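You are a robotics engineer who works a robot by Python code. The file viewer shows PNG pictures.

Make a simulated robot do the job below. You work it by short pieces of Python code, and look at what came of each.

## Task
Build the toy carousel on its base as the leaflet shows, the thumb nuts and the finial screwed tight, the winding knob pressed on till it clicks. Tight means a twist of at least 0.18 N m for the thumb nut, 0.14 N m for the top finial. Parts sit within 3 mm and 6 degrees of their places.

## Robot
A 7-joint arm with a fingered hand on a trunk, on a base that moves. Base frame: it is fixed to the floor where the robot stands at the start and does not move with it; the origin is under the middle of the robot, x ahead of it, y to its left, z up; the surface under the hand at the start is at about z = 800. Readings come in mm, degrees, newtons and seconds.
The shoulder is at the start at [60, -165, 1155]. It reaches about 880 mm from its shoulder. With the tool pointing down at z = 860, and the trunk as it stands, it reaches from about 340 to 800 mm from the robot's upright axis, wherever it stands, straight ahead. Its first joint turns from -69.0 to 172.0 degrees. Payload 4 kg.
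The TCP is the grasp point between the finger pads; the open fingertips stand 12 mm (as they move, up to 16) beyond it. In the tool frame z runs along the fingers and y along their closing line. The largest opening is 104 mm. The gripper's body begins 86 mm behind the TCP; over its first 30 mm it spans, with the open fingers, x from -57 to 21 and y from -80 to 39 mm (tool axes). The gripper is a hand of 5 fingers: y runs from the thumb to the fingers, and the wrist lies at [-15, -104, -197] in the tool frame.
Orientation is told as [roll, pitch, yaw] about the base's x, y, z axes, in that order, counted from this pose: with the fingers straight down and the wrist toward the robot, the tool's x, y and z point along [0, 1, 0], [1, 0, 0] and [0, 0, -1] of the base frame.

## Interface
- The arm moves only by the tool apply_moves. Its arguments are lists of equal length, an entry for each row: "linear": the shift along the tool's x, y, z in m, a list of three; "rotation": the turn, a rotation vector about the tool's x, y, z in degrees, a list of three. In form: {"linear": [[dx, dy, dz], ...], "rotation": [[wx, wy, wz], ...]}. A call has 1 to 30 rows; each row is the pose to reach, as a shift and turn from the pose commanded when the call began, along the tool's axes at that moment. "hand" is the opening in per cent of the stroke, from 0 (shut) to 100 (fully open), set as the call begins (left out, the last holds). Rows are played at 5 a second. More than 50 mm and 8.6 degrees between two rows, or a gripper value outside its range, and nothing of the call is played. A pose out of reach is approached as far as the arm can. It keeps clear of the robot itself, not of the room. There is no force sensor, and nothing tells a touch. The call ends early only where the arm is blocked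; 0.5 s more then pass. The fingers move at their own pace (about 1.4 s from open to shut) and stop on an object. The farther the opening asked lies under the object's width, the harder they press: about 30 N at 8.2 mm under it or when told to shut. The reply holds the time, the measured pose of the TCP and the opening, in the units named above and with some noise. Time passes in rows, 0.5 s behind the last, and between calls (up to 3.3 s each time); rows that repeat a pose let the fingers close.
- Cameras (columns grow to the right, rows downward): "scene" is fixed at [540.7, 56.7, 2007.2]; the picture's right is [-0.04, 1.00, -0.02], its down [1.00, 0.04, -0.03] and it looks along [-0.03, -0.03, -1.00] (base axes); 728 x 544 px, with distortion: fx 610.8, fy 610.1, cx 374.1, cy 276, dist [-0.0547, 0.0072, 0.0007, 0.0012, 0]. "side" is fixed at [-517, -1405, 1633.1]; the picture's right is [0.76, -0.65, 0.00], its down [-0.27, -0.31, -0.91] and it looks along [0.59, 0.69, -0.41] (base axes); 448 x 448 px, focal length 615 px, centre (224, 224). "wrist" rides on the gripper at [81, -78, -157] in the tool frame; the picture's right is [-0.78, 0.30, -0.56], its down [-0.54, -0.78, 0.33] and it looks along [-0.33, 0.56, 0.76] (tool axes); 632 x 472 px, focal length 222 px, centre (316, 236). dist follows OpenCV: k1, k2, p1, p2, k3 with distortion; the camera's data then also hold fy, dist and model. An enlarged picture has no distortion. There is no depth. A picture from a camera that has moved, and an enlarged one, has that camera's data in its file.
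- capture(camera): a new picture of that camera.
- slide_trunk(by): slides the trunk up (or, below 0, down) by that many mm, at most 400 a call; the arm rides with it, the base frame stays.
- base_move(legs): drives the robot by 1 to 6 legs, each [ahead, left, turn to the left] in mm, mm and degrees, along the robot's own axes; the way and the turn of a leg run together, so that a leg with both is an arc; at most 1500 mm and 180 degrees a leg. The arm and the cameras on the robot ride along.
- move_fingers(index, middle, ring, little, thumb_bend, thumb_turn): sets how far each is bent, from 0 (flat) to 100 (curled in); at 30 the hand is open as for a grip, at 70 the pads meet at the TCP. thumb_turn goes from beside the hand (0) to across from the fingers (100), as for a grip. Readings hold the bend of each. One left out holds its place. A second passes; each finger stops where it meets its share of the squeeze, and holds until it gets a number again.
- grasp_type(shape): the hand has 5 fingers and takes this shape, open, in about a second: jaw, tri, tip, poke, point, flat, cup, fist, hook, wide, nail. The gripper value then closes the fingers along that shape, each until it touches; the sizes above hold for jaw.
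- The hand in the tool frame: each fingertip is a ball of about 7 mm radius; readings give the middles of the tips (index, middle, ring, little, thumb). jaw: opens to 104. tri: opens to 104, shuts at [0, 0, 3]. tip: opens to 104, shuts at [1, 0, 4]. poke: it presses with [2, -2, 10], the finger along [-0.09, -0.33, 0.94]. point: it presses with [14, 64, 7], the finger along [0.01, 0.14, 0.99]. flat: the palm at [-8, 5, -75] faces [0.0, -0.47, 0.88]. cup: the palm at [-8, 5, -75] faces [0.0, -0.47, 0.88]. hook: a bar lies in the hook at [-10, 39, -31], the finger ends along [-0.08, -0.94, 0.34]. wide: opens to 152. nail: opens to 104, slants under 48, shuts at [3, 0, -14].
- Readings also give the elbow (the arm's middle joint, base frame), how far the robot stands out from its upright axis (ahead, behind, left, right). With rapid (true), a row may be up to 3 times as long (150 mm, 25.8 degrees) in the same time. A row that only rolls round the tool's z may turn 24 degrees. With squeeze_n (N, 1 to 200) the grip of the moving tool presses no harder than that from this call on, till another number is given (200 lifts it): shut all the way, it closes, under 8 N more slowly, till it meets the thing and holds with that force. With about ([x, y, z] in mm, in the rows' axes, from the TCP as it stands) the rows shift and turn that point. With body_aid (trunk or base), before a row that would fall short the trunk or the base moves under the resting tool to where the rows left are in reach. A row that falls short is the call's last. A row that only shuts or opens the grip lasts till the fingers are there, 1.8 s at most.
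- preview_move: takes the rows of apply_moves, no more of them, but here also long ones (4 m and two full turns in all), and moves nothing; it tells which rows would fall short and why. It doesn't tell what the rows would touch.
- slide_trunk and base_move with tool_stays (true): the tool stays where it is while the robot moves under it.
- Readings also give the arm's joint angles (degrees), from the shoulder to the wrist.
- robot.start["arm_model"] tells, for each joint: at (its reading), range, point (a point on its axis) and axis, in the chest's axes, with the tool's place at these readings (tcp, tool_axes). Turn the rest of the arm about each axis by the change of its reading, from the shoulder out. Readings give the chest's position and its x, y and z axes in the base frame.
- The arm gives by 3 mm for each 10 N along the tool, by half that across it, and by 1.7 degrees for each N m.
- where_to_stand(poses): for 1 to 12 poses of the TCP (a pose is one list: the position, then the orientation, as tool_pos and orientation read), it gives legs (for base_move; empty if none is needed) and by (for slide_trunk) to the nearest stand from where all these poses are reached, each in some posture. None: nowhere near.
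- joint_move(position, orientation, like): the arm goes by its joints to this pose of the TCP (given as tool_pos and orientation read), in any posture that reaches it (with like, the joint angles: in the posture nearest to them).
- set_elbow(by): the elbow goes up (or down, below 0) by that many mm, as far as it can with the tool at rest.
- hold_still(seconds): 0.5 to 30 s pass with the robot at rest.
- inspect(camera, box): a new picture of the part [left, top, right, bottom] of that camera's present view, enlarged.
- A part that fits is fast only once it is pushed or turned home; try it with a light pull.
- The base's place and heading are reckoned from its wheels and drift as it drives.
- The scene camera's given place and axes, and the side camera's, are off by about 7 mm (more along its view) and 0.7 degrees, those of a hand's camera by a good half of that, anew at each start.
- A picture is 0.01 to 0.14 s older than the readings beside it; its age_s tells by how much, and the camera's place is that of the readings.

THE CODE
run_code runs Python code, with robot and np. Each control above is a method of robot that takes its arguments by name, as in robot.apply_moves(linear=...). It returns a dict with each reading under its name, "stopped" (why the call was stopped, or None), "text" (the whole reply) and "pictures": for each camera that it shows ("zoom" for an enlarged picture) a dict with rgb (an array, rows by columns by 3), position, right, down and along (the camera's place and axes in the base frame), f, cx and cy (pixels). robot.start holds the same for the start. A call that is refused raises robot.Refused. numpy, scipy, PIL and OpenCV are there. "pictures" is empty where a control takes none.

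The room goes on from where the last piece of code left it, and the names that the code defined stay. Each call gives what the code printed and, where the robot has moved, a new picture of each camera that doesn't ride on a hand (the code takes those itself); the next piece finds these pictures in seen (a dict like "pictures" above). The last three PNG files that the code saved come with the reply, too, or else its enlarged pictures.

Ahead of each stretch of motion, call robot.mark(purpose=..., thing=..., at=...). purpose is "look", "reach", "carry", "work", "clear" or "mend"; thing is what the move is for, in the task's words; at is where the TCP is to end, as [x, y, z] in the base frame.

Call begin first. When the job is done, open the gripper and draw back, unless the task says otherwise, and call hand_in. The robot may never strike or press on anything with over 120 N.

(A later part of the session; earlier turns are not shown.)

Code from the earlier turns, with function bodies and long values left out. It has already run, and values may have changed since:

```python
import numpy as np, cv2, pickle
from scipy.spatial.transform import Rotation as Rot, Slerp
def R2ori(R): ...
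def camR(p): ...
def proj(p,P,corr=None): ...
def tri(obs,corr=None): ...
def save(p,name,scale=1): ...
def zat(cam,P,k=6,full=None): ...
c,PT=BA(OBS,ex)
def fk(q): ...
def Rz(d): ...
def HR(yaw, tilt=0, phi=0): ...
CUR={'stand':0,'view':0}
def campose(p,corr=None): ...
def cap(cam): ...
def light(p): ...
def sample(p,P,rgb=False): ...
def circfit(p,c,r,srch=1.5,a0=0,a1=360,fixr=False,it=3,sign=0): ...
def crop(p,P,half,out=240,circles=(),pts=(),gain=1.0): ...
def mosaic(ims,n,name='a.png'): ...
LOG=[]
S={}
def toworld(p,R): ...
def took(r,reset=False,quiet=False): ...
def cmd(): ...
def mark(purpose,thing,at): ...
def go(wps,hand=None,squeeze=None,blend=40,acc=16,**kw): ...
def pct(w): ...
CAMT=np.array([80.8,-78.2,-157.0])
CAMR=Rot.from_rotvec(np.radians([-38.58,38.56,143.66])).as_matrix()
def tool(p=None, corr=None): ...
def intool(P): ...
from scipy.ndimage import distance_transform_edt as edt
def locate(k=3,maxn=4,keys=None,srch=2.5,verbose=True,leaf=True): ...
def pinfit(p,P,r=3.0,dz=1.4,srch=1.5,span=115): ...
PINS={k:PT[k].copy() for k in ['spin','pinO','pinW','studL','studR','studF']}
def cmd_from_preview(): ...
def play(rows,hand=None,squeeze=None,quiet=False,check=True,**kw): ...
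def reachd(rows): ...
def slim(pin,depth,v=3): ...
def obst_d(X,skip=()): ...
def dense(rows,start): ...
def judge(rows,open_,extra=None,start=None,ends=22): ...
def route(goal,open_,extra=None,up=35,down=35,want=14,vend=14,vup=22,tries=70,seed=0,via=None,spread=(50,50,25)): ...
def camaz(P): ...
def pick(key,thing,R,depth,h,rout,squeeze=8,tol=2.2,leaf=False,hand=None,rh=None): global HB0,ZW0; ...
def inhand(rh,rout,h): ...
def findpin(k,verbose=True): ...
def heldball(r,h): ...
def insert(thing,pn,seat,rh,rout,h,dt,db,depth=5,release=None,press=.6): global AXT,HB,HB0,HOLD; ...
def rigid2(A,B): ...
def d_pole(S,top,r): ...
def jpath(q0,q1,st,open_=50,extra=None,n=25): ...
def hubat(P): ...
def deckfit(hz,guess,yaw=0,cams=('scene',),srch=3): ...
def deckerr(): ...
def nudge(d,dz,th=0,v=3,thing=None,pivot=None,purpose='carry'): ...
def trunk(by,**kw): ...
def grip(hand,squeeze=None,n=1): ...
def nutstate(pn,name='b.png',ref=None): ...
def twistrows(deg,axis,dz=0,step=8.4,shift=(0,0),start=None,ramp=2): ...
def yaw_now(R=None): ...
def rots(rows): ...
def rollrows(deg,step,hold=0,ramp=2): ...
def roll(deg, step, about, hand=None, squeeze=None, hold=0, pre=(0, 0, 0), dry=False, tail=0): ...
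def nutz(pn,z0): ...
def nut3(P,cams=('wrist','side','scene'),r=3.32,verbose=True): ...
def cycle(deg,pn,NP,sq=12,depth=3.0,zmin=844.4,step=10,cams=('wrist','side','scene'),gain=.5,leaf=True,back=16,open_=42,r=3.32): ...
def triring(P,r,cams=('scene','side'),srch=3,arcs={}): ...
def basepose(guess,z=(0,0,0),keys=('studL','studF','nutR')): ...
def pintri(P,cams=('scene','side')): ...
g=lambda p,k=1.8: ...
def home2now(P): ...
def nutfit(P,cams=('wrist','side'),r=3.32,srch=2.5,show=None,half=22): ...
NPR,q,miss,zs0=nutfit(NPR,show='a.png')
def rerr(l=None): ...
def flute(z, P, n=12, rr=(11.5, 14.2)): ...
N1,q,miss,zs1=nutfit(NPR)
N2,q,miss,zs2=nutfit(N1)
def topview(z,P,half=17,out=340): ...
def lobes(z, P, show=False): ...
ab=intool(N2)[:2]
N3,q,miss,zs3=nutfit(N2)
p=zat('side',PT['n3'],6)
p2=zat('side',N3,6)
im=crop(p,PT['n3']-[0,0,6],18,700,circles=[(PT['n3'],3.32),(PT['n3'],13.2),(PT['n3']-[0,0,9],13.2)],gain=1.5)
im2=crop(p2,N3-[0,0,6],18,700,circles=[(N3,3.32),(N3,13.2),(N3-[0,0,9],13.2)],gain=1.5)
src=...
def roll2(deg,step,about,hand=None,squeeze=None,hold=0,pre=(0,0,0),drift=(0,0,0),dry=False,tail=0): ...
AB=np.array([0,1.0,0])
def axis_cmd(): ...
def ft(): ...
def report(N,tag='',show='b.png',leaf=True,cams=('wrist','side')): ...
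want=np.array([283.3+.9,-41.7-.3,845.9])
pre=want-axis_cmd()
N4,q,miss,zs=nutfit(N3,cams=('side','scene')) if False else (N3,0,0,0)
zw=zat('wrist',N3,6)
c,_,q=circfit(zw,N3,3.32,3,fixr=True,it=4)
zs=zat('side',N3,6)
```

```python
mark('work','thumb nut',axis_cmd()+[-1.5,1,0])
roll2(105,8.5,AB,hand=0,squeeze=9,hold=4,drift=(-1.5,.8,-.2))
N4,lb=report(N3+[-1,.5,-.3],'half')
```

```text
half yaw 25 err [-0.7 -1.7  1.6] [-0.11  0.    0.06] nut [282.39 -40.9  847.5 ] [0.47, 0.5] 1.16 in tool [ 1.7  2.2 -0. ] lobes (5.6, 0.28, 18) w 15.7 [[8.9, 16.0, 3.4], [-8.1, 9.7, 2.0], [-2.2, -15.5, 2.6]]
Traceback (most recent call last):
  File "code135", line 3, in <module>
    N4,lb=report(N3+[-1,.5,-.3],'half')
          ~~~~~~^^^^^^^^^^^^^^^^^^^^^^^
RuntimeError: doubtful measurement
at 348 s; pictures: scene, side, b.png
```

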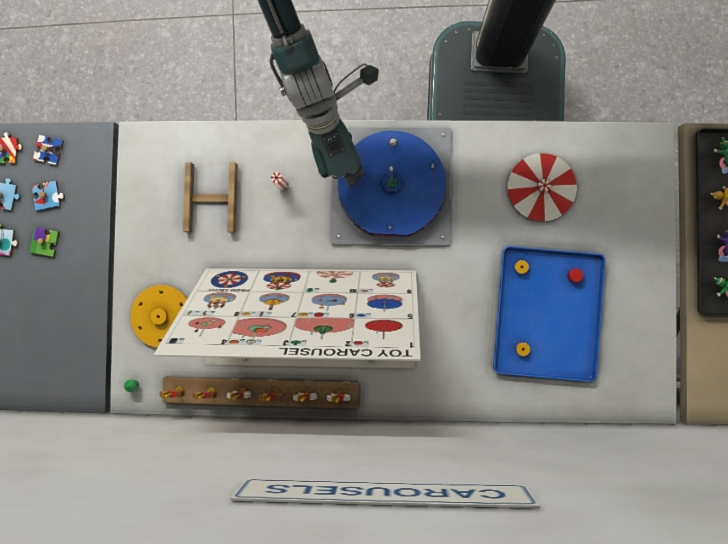

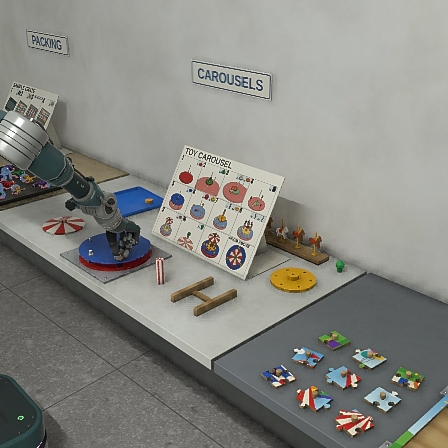

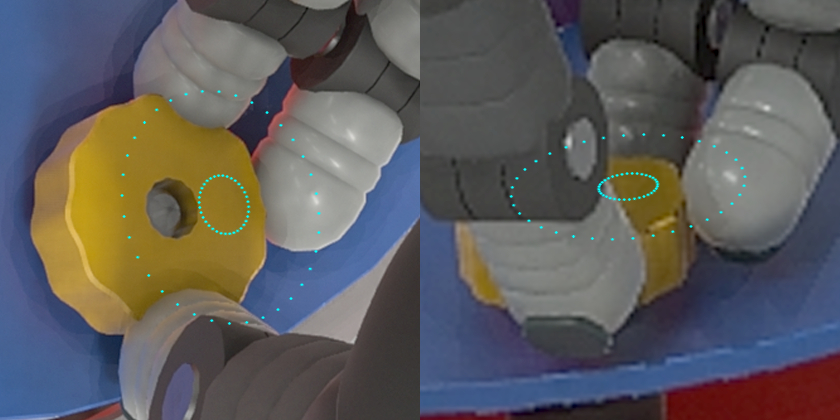

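```python
def holefind(z,P,R=12):
    # coarse search for the nut's hole: the non-yellow/dark blob inside the yellow top
    g=np.arange(-R,R+.01,.25); best=None; a=np.radians(np.arange(0,360,15.)); D=np.stack([np.cos(a),np.sin(a),0*a],1)
    X,Y=np.meshgrid(g,g,indexing='ij'); Q=np.stack([P[0]+X,P[1]+Y,0*X+P[2]],-1).reshape(-1,1,3)
    o=sample(z,Q+D*4.2,True).astype(float); i=sample(z,Q+D*2.6,True).astype(float)
    yo=o[...,0]+o[...,1]-2*o[...,2]; yi=i[...,0]+i[...,1]-2*i[...,2]; sc=np.sort(np.clip(yo-yi,-20,60),1)[:,:20].mean(1)
    k=sc.argmax(); return Q[k,0],sc[k]
zw=zat('wrist',N3,5); c,sc=holefind(zw,np.r_[N3[:2],846.4]); c,_,q=circfit(zw,c,3.32,1,fixr=True); print(c.round(1),sc,q,intool(c).round(1),lobes(zw,c))
def pinsnow(guess=None,keys=('spin','studL','studF','white'),show='a.png',dbg=False):
    HOME=dict(spin=(PINS['spin'],2.9,2),studL=(PINS['studL'],2.9,2),studF=(PINS['studF'],2.9,2),white=(np.array([230.55,36.1,846.6]),3.9,1.5))
    f=cap('scene'); out={}; ims=[]
    for k in keys:
        P,r,dz=HOME[k]; p=zat('scene',P,6,f)
        g=np.arange(-9,9.01,.25); X,Y=np.meshgrid(g,g,indexing='ij'); Q=np.stack([P[0]+X,P[1]+Y,0*X+P[2]-dz],-1); im=sample(p,Q,True).astype(np.float32)
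        gy=(im.min(2)>.62*im.max(2))&(im.max(2)>90)
        if gy.sum()<100: continue
        # the top of the pin: the end of the grey blob that lies away from the camera
        t,_=campose(p); u=(P-t)[:2]; u/=np.linalg.norm(u); d=edt(gy)*.25; m=d>min(r-.8,d.max()-.15); sc=np.where(m,X*u[0]+Y*u[1]+3*d,-99); j=np.unravel_index(sc.argmax(),sc.shape)
        c0=np.r_[Q[j][:2],P[2]]; c,q=pinfit(p,c0,r,dz,srch=1.2); out[k]=(c,q); ims.append(crop(p,P,12,200,circles=[(c-[0,0,dz],r)],gain=1.3))
    if show: mosaic(ims,4,show)
    ks=[k for k in out if out[k][1]>.5 and k!='spin']
    print({k:((out[k][0]-HOME[k][0])[:2].round(1).tolist(),round(out[k][1],2)) for k in out})
    if len(ks)>=2:
        A=np.array([HOME[k][0][:2] for k in ks]); B=np.array([out[k][0][:2] for k in ks]); a=A-A.mean(0); b=B-B.mean(0)
        th=np.degrees(np.arctan2((a[:,0]*b[:,1]-a[:,1]*b[:,0]).sum(),(a*b).sum())); T=lambda P:np.r_[B.mean(0)+Rz(th)[:2,:2]@(np.asarray(P)[:2]-A.mean(0)),P[2]]
        print('base turn %.1f'%th,'centre',T(PINS['spin']).round(1),'res',np.abs(np.array([T(HOME[k][0])[:2] for k in ks])-B).max().round(2),'studR',T(PINS['studR']).round(1)); return T,th,out
    return None,None,out
T,th,o=pinsnow()
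save(zat('side',np.array([311,40,825.]),4.5),'b.png',1.8)
```

```text
[277.3 -37.4 846.4] 60.0 1.0 [ 7.  -1.   1.1] (29.5, 0.28, 180)
{'spin': ([0.8, 1.8], 0.9), 'studL': ([3.9, 2.2], 0.74), 'studF': ([1.7, -0.8], 0.59), 'white': ([-0.0, 3.1], 0.61)}
base turn -1.5 centre [312.3  40.8 973.7] res 1.13 studR [277.3 -38.  845. ]
at 348 s; pictures: a.png, b.png
```

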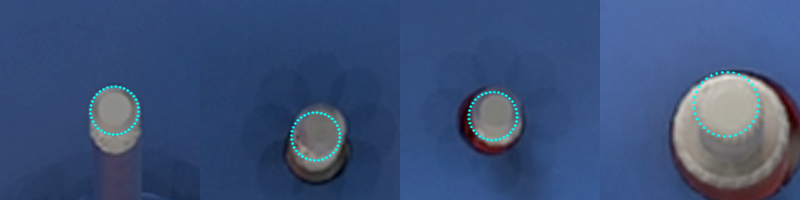

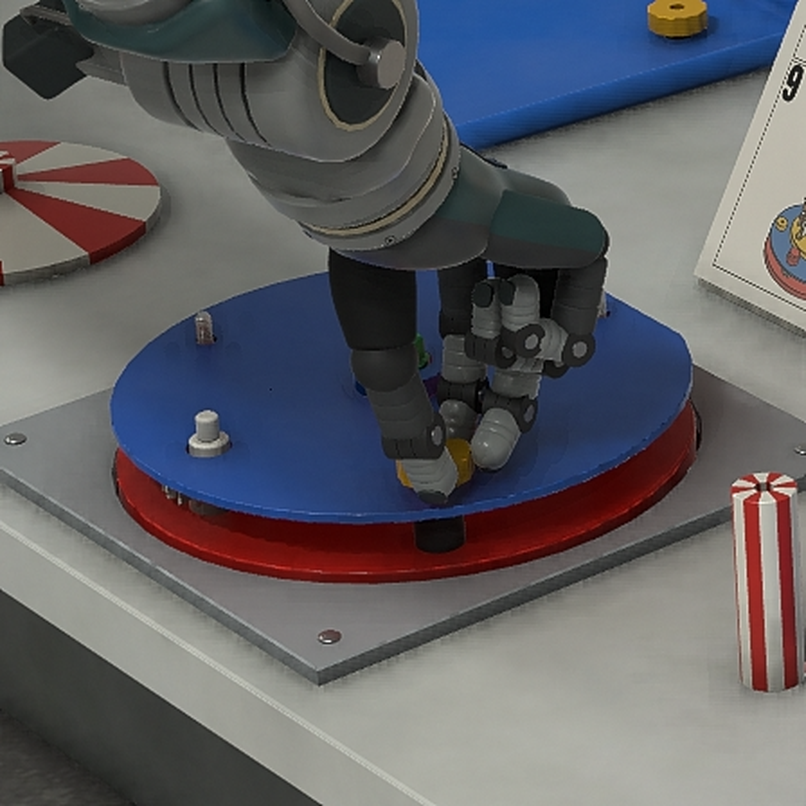

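```python
src='''
def nutfit(P,cams=('wrist','side'),r=3.32,srch=1.2,show=None,half=22,R=10):
    zs=[zat(c,P,6 if c!='wrist' else 5) for c in cams]; c0,sc=holefind(zs[0],np.array(P,float),R)
    F=[circfit(z,c0,r,srch if i==0 else 2.2,fixr=True,it=4) for i,z in enumerate(zs)]
    if len(cams)>1 and min(f[2] for f in F)>.6:
        Q=tri([(z,proj(z,f[0])) for z,f in zip(zs,F)]); F=[circfit(z,Q,r,1.0,fixr=True,it=3) for z in zs]; Q=tri([(z,proj(z,f[0])) for z,f in zip(zs,F)])
        miss=max(np.linalg.norm(f[0]-Q) for f in F)
    else: Q=F[0][0]; miss=-1
    if show: mosaic([crop(z,Q-[0,0,3],half,480,circles=[(Q,r),(Q,13.2)],gain=1.5) for z in zs],len(zs),show)
    return Q,[round(f[2],2) for f in F],round(miss,2),zs
def report(N,tag='',show='b.png',leaf=True,cams=('wrist','side'),lim=3.8):
    locate(verbose=False,leaf=leaf); Q,q,miss,zs=nutfit(N,cams=cams); lb=lobes(zs[0],Q); it=intool(Q); S['zs']=zs
    print(tag,'yaw %.0f'%yaw_now(),'err',*rerr(),'nut',Q.round(2),q,miss,'in tool',it.round(1),'lobes',lb,'w',S['r']['grip_width'],ft())
    if show: mosaic([crop(z,Q-[0,0,3],24,420,circles=[(Q,3.32),(Q,13.2)],gain=1.5) for z in zs],len(zs),show)
    if q[0]<.7 or miss>.5: raise RuntimeError('doubtful measurement')
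    if abs(it[0])>lim: S['N']=Q; raise RuntimeError('nut off centre')
    return Q,lb
'''
open('lib22.py','w').write(src); exec(src)
N4=c.copy(); R=cmd()[1]; cp=cmd()[0]
tgt=np.r_[N4[:2]+[-.1,1.3],845.6]-R@AB; print(tgt-cp)
mark('work','thumb nut',tgt)
play([(cp,R),(cp+(tgt-cp)*.4,R),(tgt,R),(tgt,R)],hand=pct(38),quiet=True)
N5,lb=report(N4,'open')
```

```text
[-5.55  5.09 -0.3 ]
open yaw 25 err [-1.9  0.6  1.2] [-0.06 -0.01 -0.02] nut [277.22 -37.39 846.71] [1.0, 0.8] 0.04 in tool [-2.5  2.   0.1] lobes (28.7, 0.28, 284) w 38.0 [[9.1, 27.0, 3.5], [-9.1, 26.2, 4.2], [-0.7, -27.0, 3.0]]
at 351 s; pictures: scene, side, b.png
```

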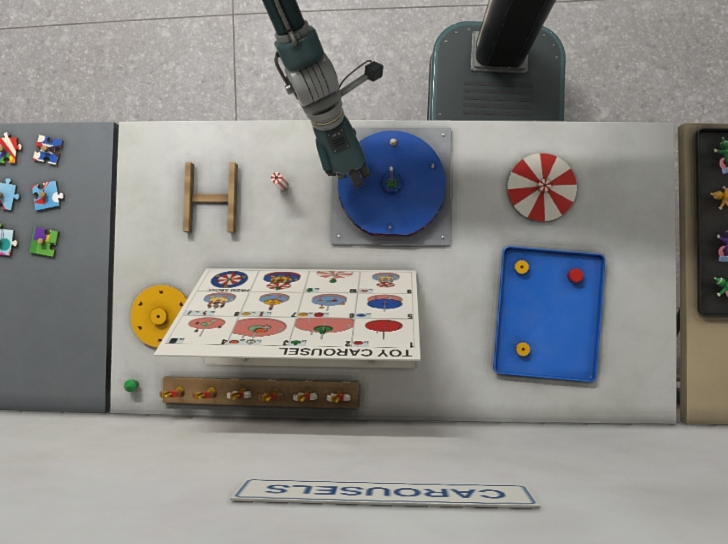

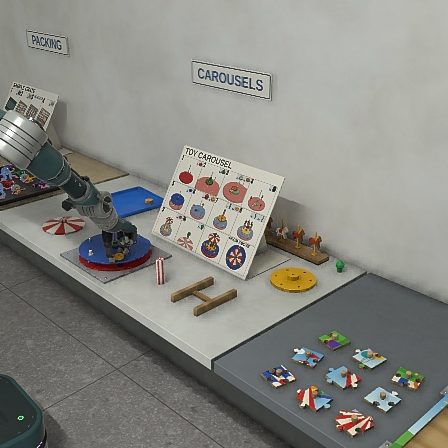

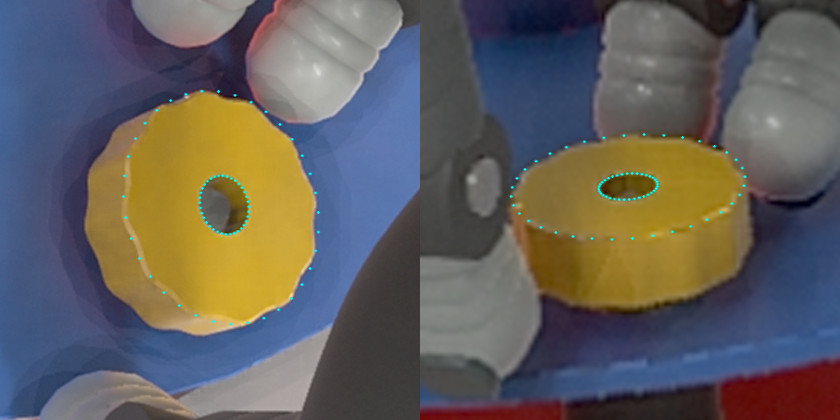

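```python
R=cmd()[1]; sh=R@np.array([-1.6,.5,0]); mark('work','thumb nut',cmd()[0]+sh)
play([(cmd()[0]+sh,R)]*4,hand=0,squeeze=24,quiet=True)
N6,lb=report(N5,'gripped',show=None); T,th,o=pinsnow(show=None)
roll2(20,5,intool(N6)[:2])
N7,lb=report(N6,'twisted'); T,th,o=pinsnow(show=None)
```

```text
gripped yaw 25 err [-1.8  0.9  0.1] [-0.04  0.01 -0.03] nut [276.2  -38.53 846.51] [1.0, 0.8] 0.02 in tool [-1.8 -0.2 -0.8] lobes (28.6, 0.29, 174) w 19.6 [[9.2, 13.2, 3.9], [-8.9, 16.6, 3.2], [0.7, -17.1, 1.8]]
{'spin': ([0.0, 0.6], 0.84), 'studL': ([4.9, 2.2], 0.72), 'studF': ([1.0, -2.4], 0.67), 'white': ([-0.8, 2.1], 0.59)}
base turn -2.1 centre [311.8  39.8 973.7] res 1.48 studR [276.2 -38.6 845. ]
twisted yaw 5 err [-1.9  2.3  0.3] [-0.    0.1   0.16] nut [276.66 -39.08 846.5 ] [1.0, 0.87] 0.04 in tool [-3.8  0.2 -0.6] lobes (27.6, 0.25, 168) w 14.4 [[10.4, 10.2, 2.7], [-10.0, 15.8, 3.6], [-4.3, -17.6, 2.1]]
{'spin': ([0.7, -0.2], 0.84), 'studL': ([5.7, 1.5], 0.72), 'studF': ([1.7, -3.4], 0.69), 'white': ([-0.2, 2.7], 0.6)}
base turn -2.5 centre [312.4  39.3 973.7] res 1.43 studR [276.2 -38.8 845. ]
at 354 s; pictures: scene, side, b.png
```

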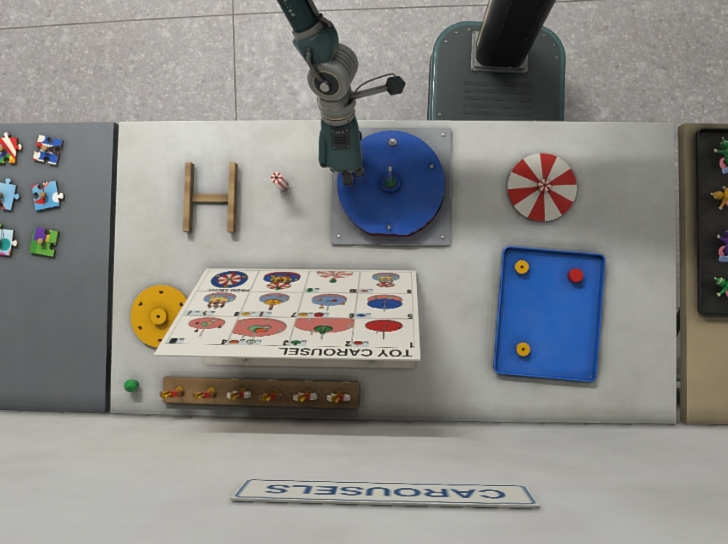

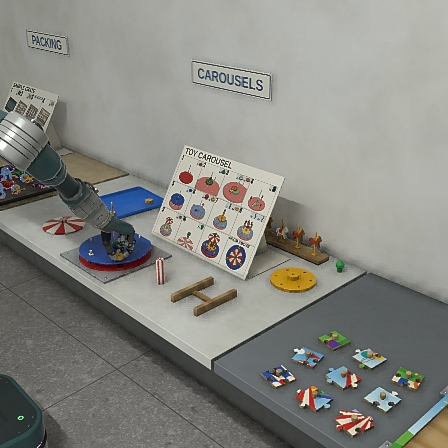

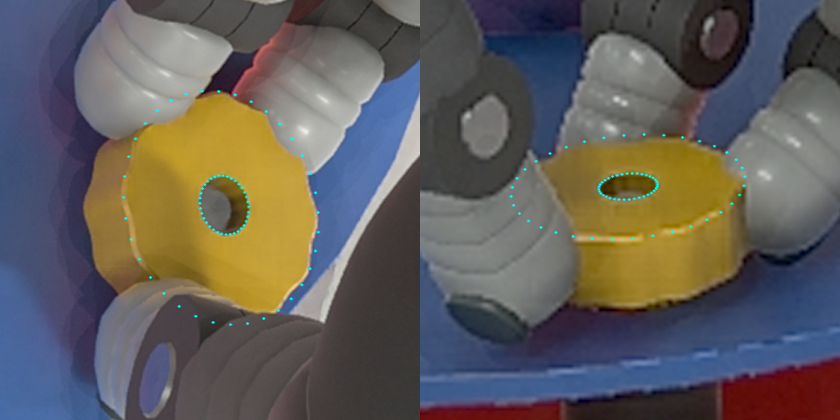

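```python
def fkw(l):
    r=l['r']; t,R,_,_=fk(np.array(r['joint angles'])); C=np.array(r['chest axes']).T; return np.array(r['chest position'])+C@t,C@R
for i in [49,50,51,52,53,54,55,56,57,58,59]:
    l=LOG[i]; p,R=fkw(l); print(i,'fk-cmd',(p-l['cmd'][0]).round(1),'read-cmd',(np.array(l['r']['tool_pos'])-l['cmd'][0]).round(1))
def precise(n=3):
    out=[]
    for i in range(n):
        S['w']=cap('wrist'); CUR['view']+=1; S['w']=cap('wrist'); LOG.append(dict(LOG[-1],view=CUR['view'],cam=light(S['w']))); locate(verbose=False,maxn=6)
        tp,tR=tool(); cp,cR=cmd(); out.append(np.r_[tp-cp,np.degrees(Rot.from_matrix(tR@cR.T).as_rotvec())])
    out=np.array(out); print('pose err',out.mean(0).round(3),'sd',out.std(0).round(3)); return out.mean(0)
e1=precise()
mark('work','thumb nut',cmd()[0]); grip(pct(38)); e2=precise(); print('spring back',(e1-e2).round(3))
N8,lb=report(N7,'open',lim=9)
```

```text
49 fk-cmd [-2.7  3.6  3.6] read-cmd [-1.4  0.6  1.2]
50 fk-cmd [-4.1  2.9  6.4] read-cmd [-2.1  0.7  3.4]
51 fk-cmd [-4.1  3.2  5.9] read-cmd [-2.   0.6  3.3]
52 fk-cmd [-3.5  1.9  8.4] read-cmd [-2.3  0.5  5.3]
53 fk-cmd [-2.2  1.6  6.8] read-cmd [-1.6  1.2  4. ]
54 fk-cmd [-3.4  2.2  6.8] read-cmd [0.3 0.2 4.2]
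55 fk-cmd [-3.3  3.6  6.8] read-cmd [-2.4 -0.1  3.7]
56 fk-cmd [-3.   3.   4.1] read-cmd [-0.2  0.7  1. ]
57 fk-cmd [-2.8  3.6  5.7] read-cmd [-0.5  0.9  3.1]
58 fk-cmd [-1.7  5.2  6.1] read-cmd [-0.7  1.   3.4]
59 fk-cmd [-1.8  2.1  4.6] read-cmd [-2.1  1.   1.9]
pose err [-1.87  2.29  0.26  0.    0.1   0.16] sd [0. 0. 0. 0. 0. 0.]
t 356.4 p [275.9 -35.4 845.5] err [-2.   2.3 -0.1] [ 0.   0.3 -0.1] w 37.3 q [51, 89, -99, 114, 14, -22, 74] 
pose err [-1.34  1.22  0.58 -0.05  0.18 -0.07] sd [0. 0. 0. 0. 0. 0.]
spring back [-0.53  1.07 -0.32  0.05 -0.08  0.23]
open yaw 5 err [-1.4  1.2  0.6] [-0.05  0.18 -0.06] nut [276.62 -39.12 846.64] [1.0, 0.85] 0.01 in tool [-2.7 -0.2 -0.4] lobes (28.3, 0.28, 290) w 37.3 [[8.9, 26.1, 4.0], [-8.8, 26.3, 3.9], [-0.2, -27.1, 2.8]]
at 356 s; pictures: scene, side, b.png
```

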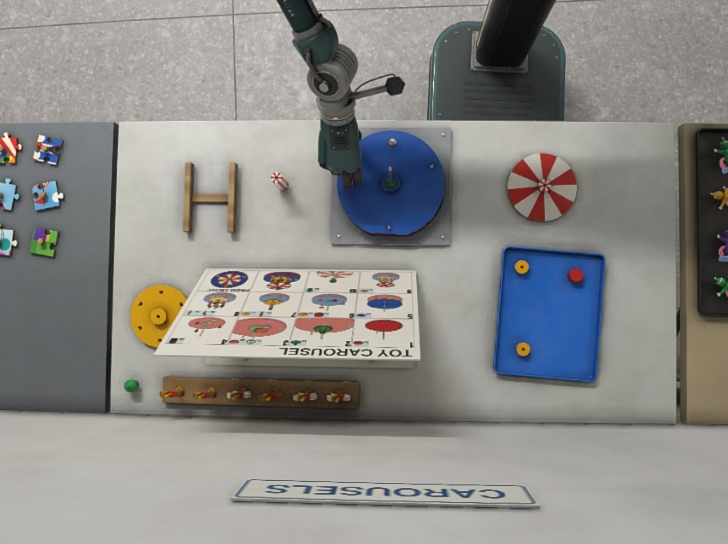

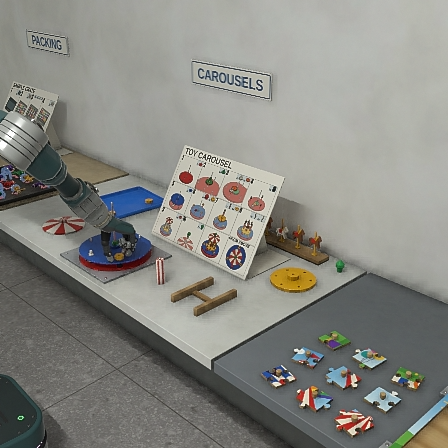

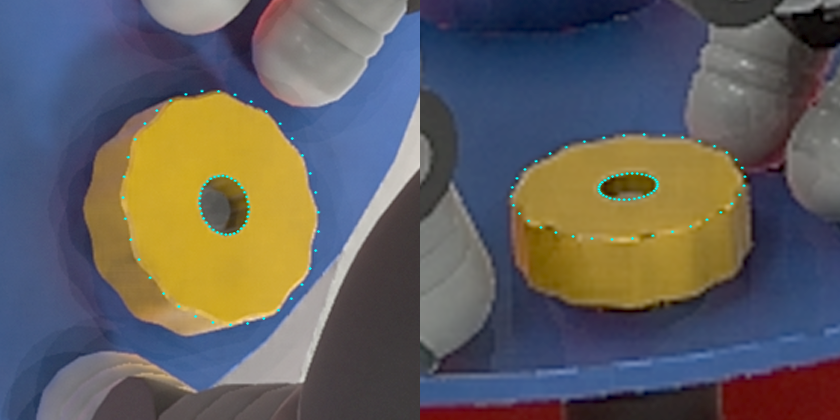

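```python
print(S['r']['bend'])
R=cmd()[1]; sh=R@np.array([1.8,-.3,0])+[0,0,.2]; mark('work','thumb nut',cmd()[0]+sh)
play([(cmd()[0]+sh,R)],squeeze=30,quiet=True); e0=precise(1); print(intool(N8).round(1))
r=robot.move_fingers(middle=70,thumb_bend=70); took(r); print(r['bend'],r.get('shape'))
N9,lb=report(N8,'gripped',lim=9); e1=precise(1); d=e1-e0; print('load',d.round(2),'T~%.3f'%(d[5]/1.72))
```

```text
[56.0, 55.0, 95.0, 96.0, 57.0, 100.0]
pose err [-0.93  0.24  0.82 -0.03  0.15 -0.06] sd [0. 0. 0. 0. 0. 0.]
[-3.4 -0.3 -0. ]
t 358.2 p [275.9 -36.5 846.7] err [-1.6 -0.5  0.9] [-0.1  0.2 -0.1] w 22.8 q [51, 89, -99, 114, 14, -23, 74] 
[56.0, 64.0, 95.0, 96.0, 69.0, 100.0] fingers
gripped yaw 5 err [-1.5  0.2  1.6] [-0.06  0.13 -0.08] nut [276.08 -37.67 846.54] [0.93, 0.85] 0.06 in tool [-1.9 -0.2  0.9] lobes (22.6, 0.33, 118) w 22.8 [[8.9, 26.1, 4.0], [-9.7, 12.9, 7.6], [4.0, -12.3, 4.6]]
pose err [-1.44  0.18  1.57 -0.06  0.13 -0.08] sd [0. 0. 0. 0. 0. 0.]
load [-0.51 -0.05  0.75 -0.03 -0.02 -0.01] T~-0.008
at 358 s; pictures: scene, side, b.png
```

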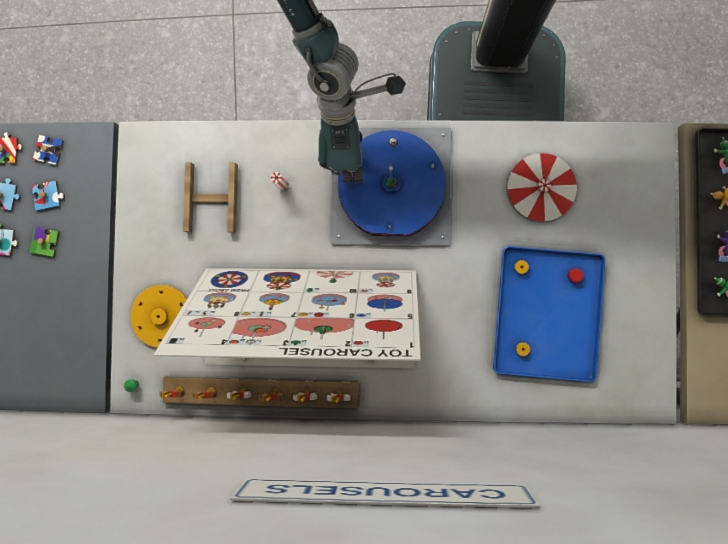

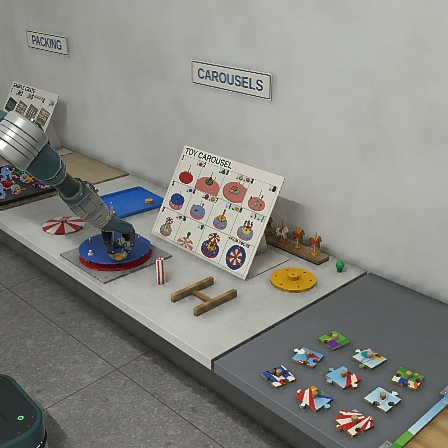

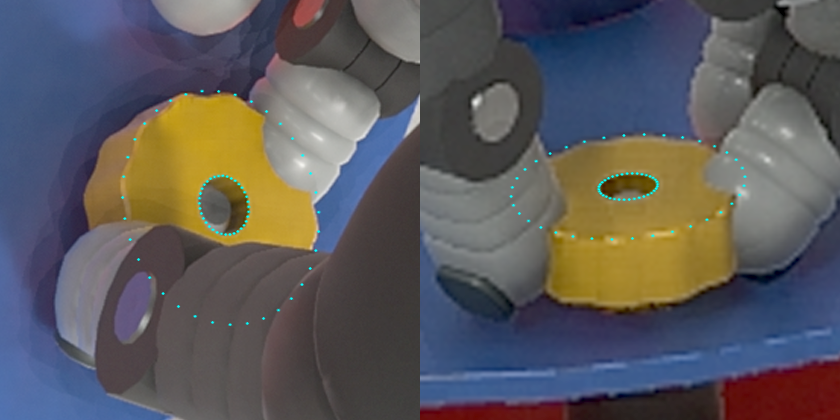

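```python
def torque(e0,N):
    tp,tR=tool(); cp,cR=cmd(); e=np.r_[tp-cp,np.degrees(Rot.from_matrix(tR@cR.T).as_rotvec())]; d=e-e0; F=d[:3]/[.15,.15,.3]; r=(N-tp)/1000
    print('   load F',F.round(1),'T tcp %.3f'%(d[5]/1.72),'T nut %.3f'%(d[5]/1.72-(r[0]*F[1]-r[1]*F[0]))); return e
T,th,o=pinsnow(show=None)
it=intool(N9)[:2]; f=np.array(ft()[1][:2]); ab=it+(f-it)*.55
roll2(20,5,ab)
N10,lb=report(N9,'twisted',lim=9); e2=torque(e0,N10); T,th,o=pinsnow(show=None); print(S['r']['bend'])
```

```text
{'spin': ([0.1, 1.3], 0.94), 'studL': ([4.8, 3.1], 0.6), 'studF': ([1.1, -1.8], 0.77), 'white': ([-0.8, 3.0], 0.59)}
base turn -2.1 centre [311.8  40.6 973.7] res 1.5 studR [276.1 -37.8 845. ]
twisted yaw -15 err [-0.9  0.1  1.6] [-0.16  0.05 -0.09] nut [277.34 -38.79 846.48] [0.87, 0.73] 0.05 in tool [-5.4 -0.2  0.9] lobes (12.2, 0.31, 82) w 24.4 [[8.9, 26.1, 4.0], [-10.8, 11.8, 5.9], [1.6, -13.3, 4.2]]
   load F [ 0.  -1.1  2.5] T tcp -0.015 T nut -0.017
{'spin': ([0.8, 0.4], 0.92), 'studL': ([5.0, 1.8], 0.71), 'studF': ([1.9, -1.8], 0.61), 'white': ([-0.1, 1.7], 0.58)}
base turn -1.7 centre [312.6  39.8 973.7] res 1.56 studR [277.5 -38.8 845. ]
[56.0, 65.0, 95.0, 96.0, 68.0, 100.0]
at 360 s; pictures: scene, side, b.png
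```

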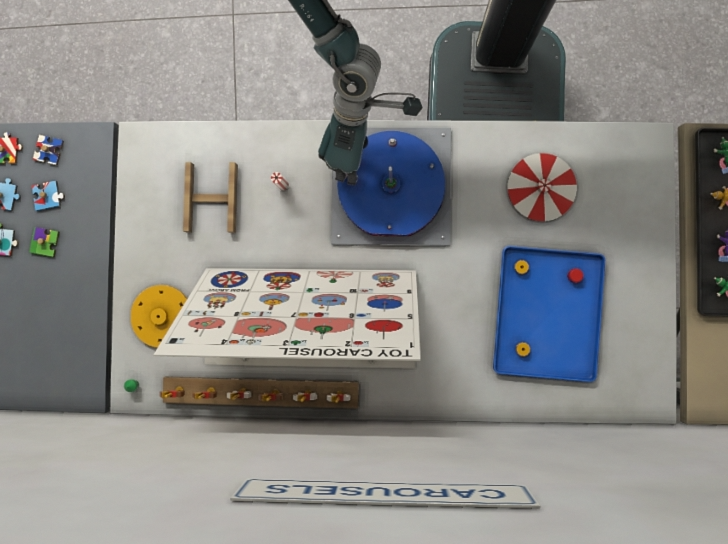

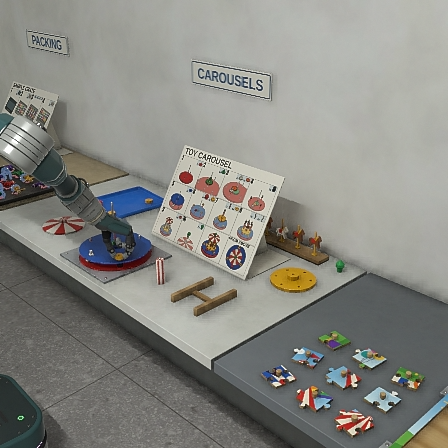

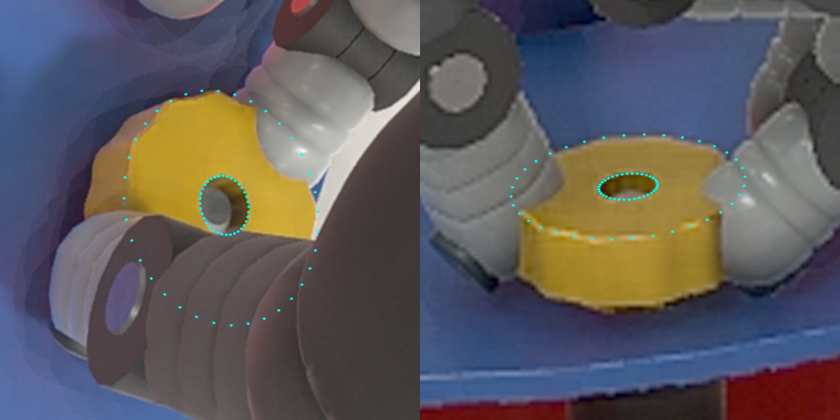

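```python
zsA=S['zs']; NA=N10
it=intool(N10)[:2]; f=np.array(ft()[1][:2]); ab=it+(f-it)*.25
roll2(20,5,ab)
N11,lb=report(N10,'twisted',lim=12); e2=torque(e0,N11); T,th,o=pinsnow(show=None); print(S['r']['bend'])
mosaic([topview(zsA[0],NA,out=400),topview(S['zs'][0],N11,out=400),crop(zsA[1],NA-[0,0,3],17,400,gain=1.3),crop(S['zs'][1],N11-[0,0,3],17,400,gain=1.3)],4,'a.png')
```

```text
twisted yaw -35 err [1.4 3.4 0.4] [ 0.03 -0.2   0.1 ] nut [283.74 -43.32 846.48] [0.63, 0.42] -1 in tool [-10.7   7.2  -0.3] lobes (5.5, 0.96, 7) w 21.1 [[8.9, 26.1, 4.0], [-11.1, 8.3, 5.1], [1.4, -8.4, 2.0]]
Traceback (most recent call last):
  File "code142", line 4, in <module>
    N11,lb=report(N10,'twisted',lim=12); e2=torque(e0,N11); T,th,o=pinsnow(show=None); print(S['r']['bend'])
           ~~~~~~^^^^^^^^^^^^^^^^^^^^^^
RuntimeError: doubtful measurement
at 362 s; pictures: scene, side, b.png
```

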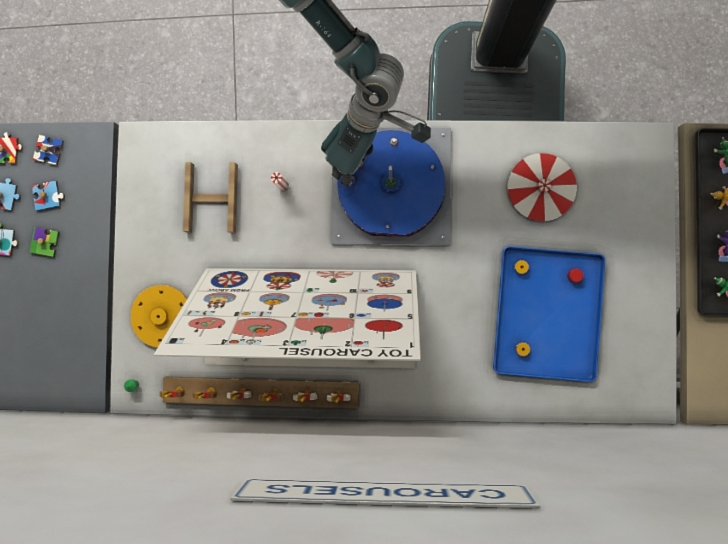

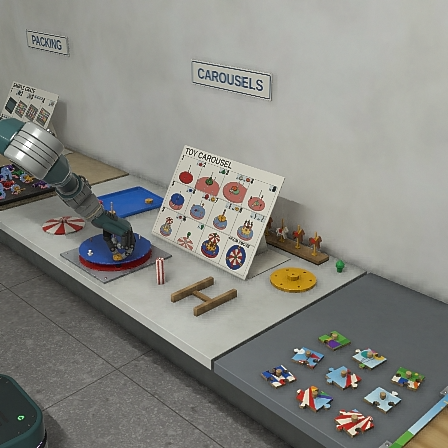

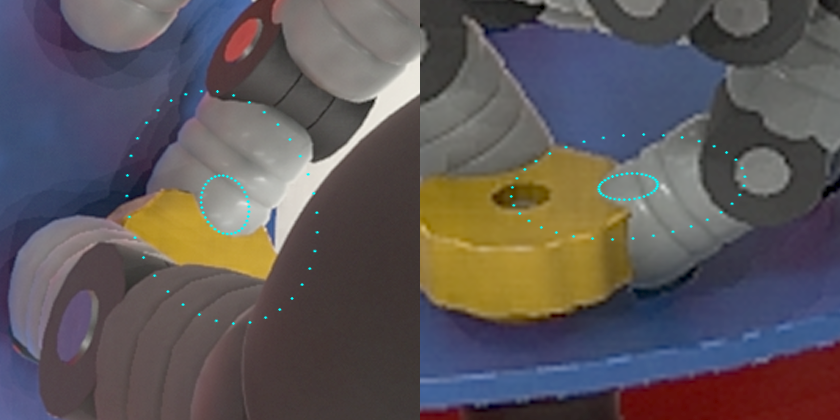

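```python
T,th,o=pinsnow(show='a.png')
zs=zat('side',N10,6); c,sc=holefind(zs,N10,12); c,_,q=circfit(zs,c,3.32,1,fixr=True); print(c.round(1),sc,q,intool(c).round(1),lobes(zs,c))
save(zat('side',np.array([311,40,825.]),4.5),'b.png',1.8)
```

```text
{'spin': ([-0.3, 0.3], 0.91), 'studL': ([6.6, 3.2], 0.47), 'studF': ([0.7, -5.5], 0.5), 'white': ([-1.2, 5.3], 0.64)}
[273.2 -37.4 846.5] 50.5 0.8068181818181818 [-11.8  -4.8  -0.3] (9.6, 0.28, 99)
at 362 s; pictures: a.png, b.png
```

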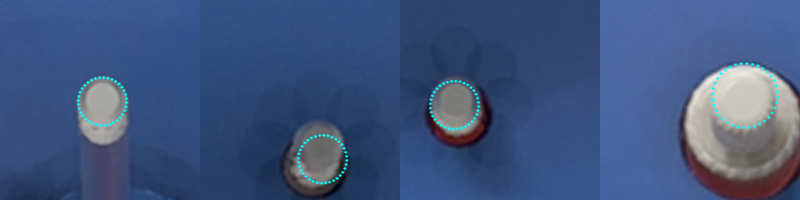

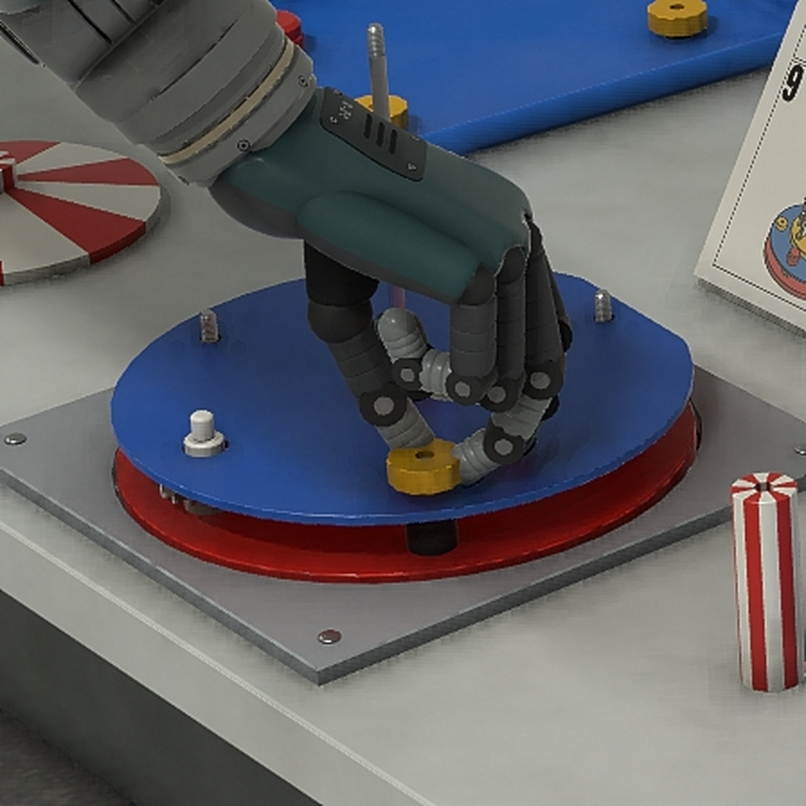

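```python
e1=precise(1)
mark('mend','thumb nut',cmd()[0]); grip(pct(50)); print(S['r']['bend'],S['r']['shape']); e2=precise(1); print('spring back',(e1-e2).round(2))
N12,lb=report(c,'open',lim=20); print(lobes(S['zs'][1],N12)); T,th,o=pinsnow(show='a.png')
```

```text
pose err [ 1.44  3.38  0.38  0.03 -0.2   0.1 ] sd [0. 0. 0. 0. 0. 0.]
t 364.0 p [280.2 -32.1 847.3] err [-2.2  1.6  1.5] [-0.   0.  -0.1] w 50.7 q [48, 81, -95, 120, 13, -60, 109] 
[50.0, 51.0, 95.0, 96.0, 50.0, 100.0] tri
pose err [-1.93  0.16  1.43 -0.12  0.02 -0.  ] sd [0. 0. 0. 0. 0. 0.]
spring back [ 3.37  3.22 -1.04  0.15 -0.22  0.1 ]
open yaw -35 err [-1.9  0.2  1.4] [-0.11  0.02 -0.  ] nut [273.06 -37.43 846.68] [1.0, 0.85] 0.02 in tool [-7.4 -3.9  0.6] lobes (8.0, 0.28, 232) w 50.7 [[9.3, 33.2, 5.1], [-8.7, 31.9, 4.5], [0.1, -33.7, 2.3]]
(7.3, 0.23, 149)
{'spin': ([-0.2, 0.3], 0.91), 'studL': ([5.9, 3.4], 0.58), 'studF': ([0.8, -5.3], 0.52), 'white': ([-1.2, 5.4], 0.64)}
base turn -3.9 centre [311.2  40.  973.7] res 1.21 studR [273.  -37.2 845. ]
at 364 s; pictures: scene, side, b.png, a.png
```

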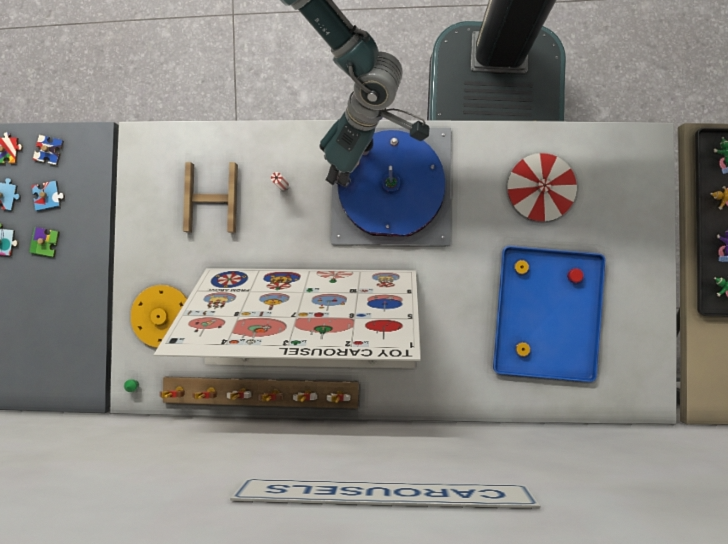

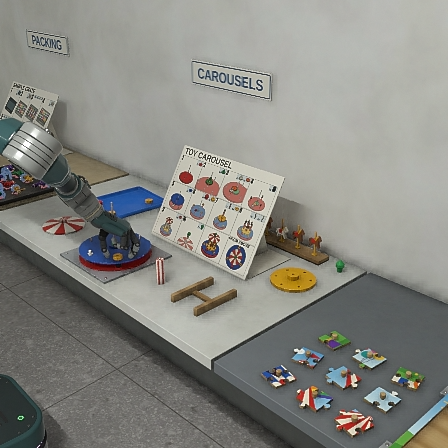

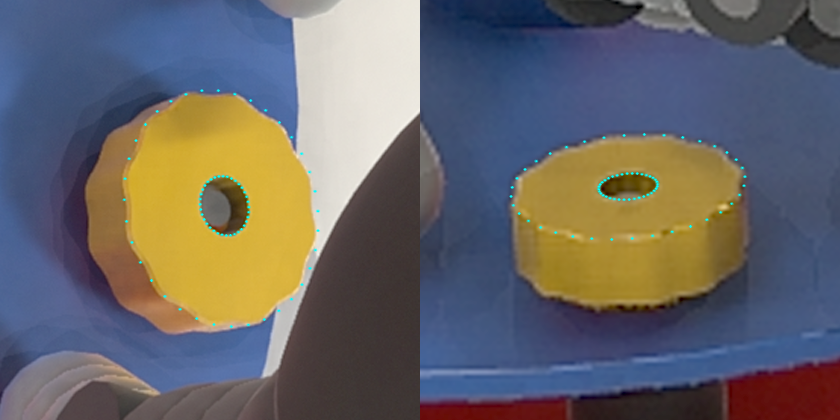

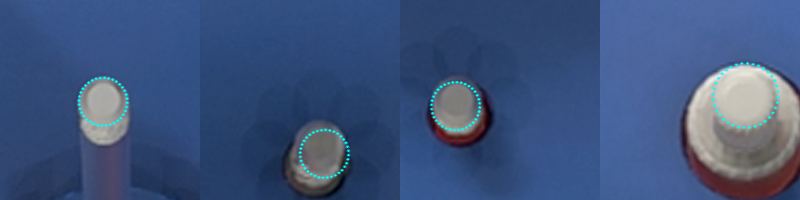

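```python
def err6():
    tp,tR=tool(); cp,cR=cmd(); return np.r_[tp-cp,np.degrees(Rot.from_matrix(tR@cR.T).as_rotvec())]
def torque(e0,N):
    tp,tR=tool(); e=err6(); d=e-e0; F=d[:3]/[.15,.15,.3]; r=(N-tp)/1000; Tn=d[5]/1.72-(r[0]*F[1]-r[1]*F[0])
    print('   load F(tool)',(tR.T@F).round(1),'T tcp %.3f'%(d[5]/1.72),'T nut %.3f'%Tn,'bend',S['r']['bend']); return F,Tn
R=HR(12); tgt=np.r_[N12[:2],847.3]-R@np.array([.8,.5,0])-[-1.4,.8,1.0]
mark('work','thumb nut',tgt); go([(tgt,R,6)],hand=pct(40),acc=8,quiet=True)
N13,lb=report(N12,'open',lim=9,show=None); e0=err6()
grip(0,40); N14,lb=report(N13,'gripped',lim=9); torque(e0,N14)
it=intool(N14)[:2]; print('dist',[np.linalg.norm(np.array(f[:2])-it).round(1) for f in ft()])
```

```text
open yaw 12 err [-0.6  0.6  0.6] [-0.18 -0.1  -0.3 ] nut [273.16 -37.29 846.62] [1.0, 0.85] 0.02 in tool [ 1.3 -0.2  0.3] lobes (7.6, 0.28, 299) w 39.3 [[7.6, 27.3, 3.5], [-8.7, 26.6, 4.4], [0.4, -28.6, 2.8]]
t 367.4 p [273.9 -37.5 845.9] err [-0.3  1.6 -0.4] [ 0.  -0.2 -0.3] w 18.9 q [47, 90, -95, 112, 19, -17, 63] 
gripped yaw 12 err [-0.1  1.3  0.5] [-0.11 -0.12 -0.31] nut [273.17 -37.28 846.43] [1.0, 0.9] 0.04 in tool [ 0.7 -0.7  0.4] lobes (7.6, 0.29, 202) w 18.9 [[9.6, 14.3, 4.6], [-8.9, 14.3, 2.1], [-1.0, -17.7, 1.9]]
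   load F(tool) [3.9 4.  0.3] T tcp -0.007 T nut -0.001 bend [64.0, 65.0, 96.0, 97.0, 61.0, 100.0]
dist [np.float64(17.5), np.float64(17.8), np.float64(17.0)]
at 367 s; pictures: scene, side, b.png
```

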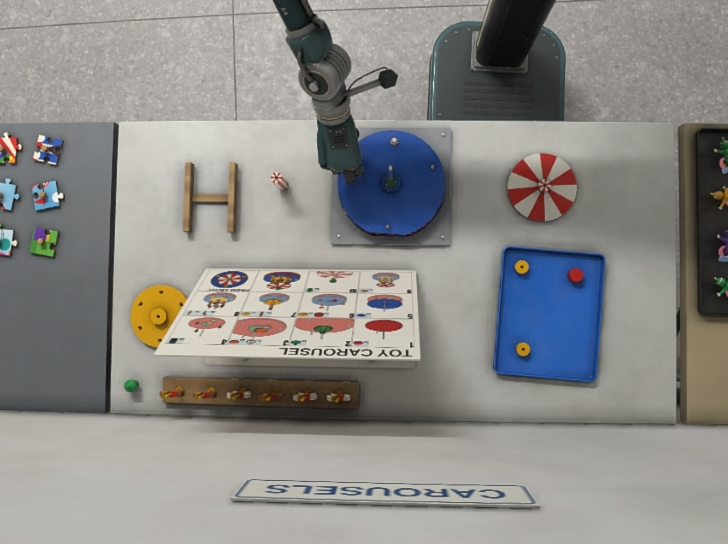

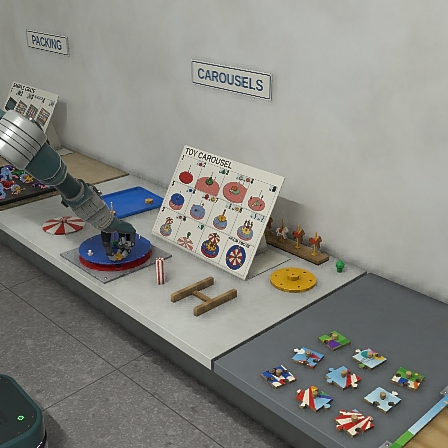

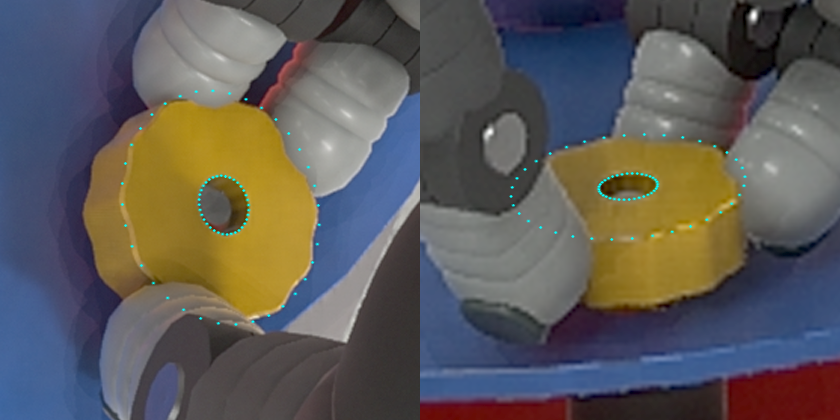

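```python
eCW=np.array([-1.3,.7,.9,-.07,.1,-.04])
roll2(24,6,intool(N14)[:2])
N15,lb=report(N14,'twisted',lim=9); F,Tn=torque(eCW,N15); it=intool(N15)[:2]; print('dist',[float(np.linalg.norm(np.array(f[:2])-it).round(1)) for f in ft()])
```

```text
twisted yaw -12 err [-0.3 -0.9  0.7] [ 0.05 -0.43  0.11] nut [272.93 -36.66 846.51] [1.0, 0.85] 0.01 in tool [ 3.5 -1.3  0.5] lobes (7.5, 0.29, 150) w 13.9 [[5.1, 15.4, 3.1], [-7.0, 13.2, 3.0], [-5.3, -15.4, 1.4]]
   load F(tool) [-9.4  8.6  0.8] T tcp 0.089 T nut 0.107 bend [63.0, 66.0, 100.0, 100.0, 62.0, 100.0]
dist [16.8, 17.9, 16.6]
at 369 s; pictures: scene, side, b.png
```

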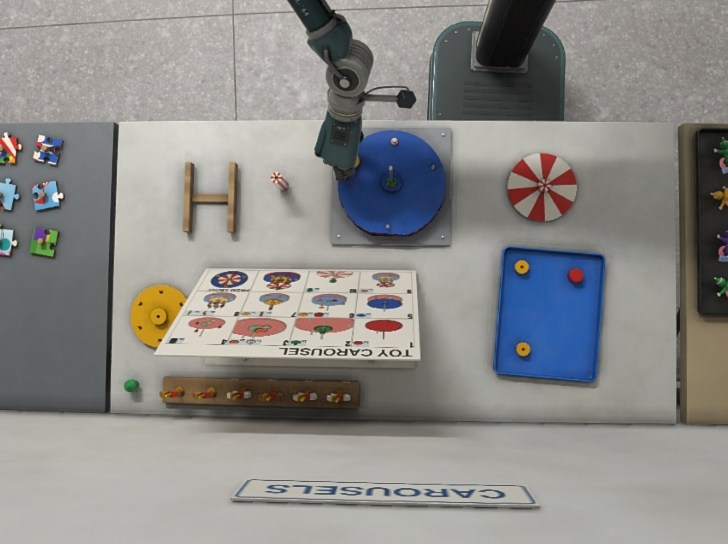

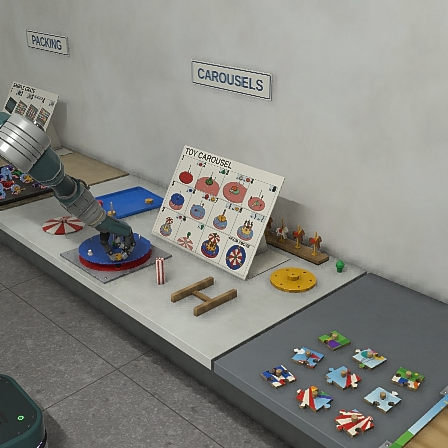

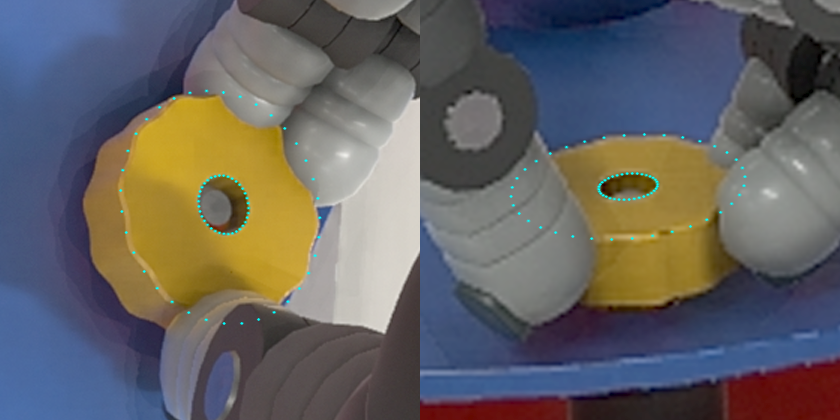

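```python
e1=err6(); mark('work','thumb nut',cmd()[0])
R=cmd()[1]; tgt=np.r_[N15[:2],848.2]-R@np.array([-1.0,0,0])-eCW[:3]; print((tgt-cmd()[0]).round(1))
play([(cmd()[0],R),(tgt,R),(tgt,R)],hand=pct(34),squeeze=20,quiet=True)
N16,lb=report(N15,'open',lim=9,show=None); e0=err6(); print('bend',S['r']['bend'])
r=robot.move_fingers(index=68,middle=68,thumb_bend=68); took(r,quiet=True)
def dist(N): it=intool(N)[:2]; return [float(np.linalg.norm(np.array(f[:2])-it).round(1)) for f in ft()]
N17,lb=report(N16,'gripped',lim=9); torque(e0,N17); print(dist(N17))
```

```text
[0.6 3.  1. ]
open yaw -12 err [-1.4  0.3  0.3] [ 0.02 -0.24  0.07] nut [272.92 -36.66 846.65] [1.0, 0.66] 0.02 in tool [-0.6  0.   1. ] lobes (7.6, 0.29, 238) w 33.2 [[8.9, 24.0, 3.6], [-8.7, 23.7, 3.5], [-0.9, -24.9, 2.5]]
bend [57.0, 57.0, 95.0, 97.0, 58.0, 100.0]
gripped yaw -12 err [-2.3  0.4  1.8] [-0.01 -0.35  0.14] nut [275.11 -37.68 846.45] [1.0, 0.88] 0.06 in tool [-1.   3.3  2.6] lobes (9.3, 0.23, 148) w 19.2 [[7.1, 19.8, 7.0], [-12.1, 17.6, 7.6], [0.0, -13.5, 4.7]]
   load F(tool) [-1.  -6.  -4.8] T tcp 0.043 T nut 0.053 bend [58.0, 60.0, 95.0, 96.0, 69.0, 100.0]
[18.4, 18.1, 16.8]
at 372 s; pictures: scene, side, b.png
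```

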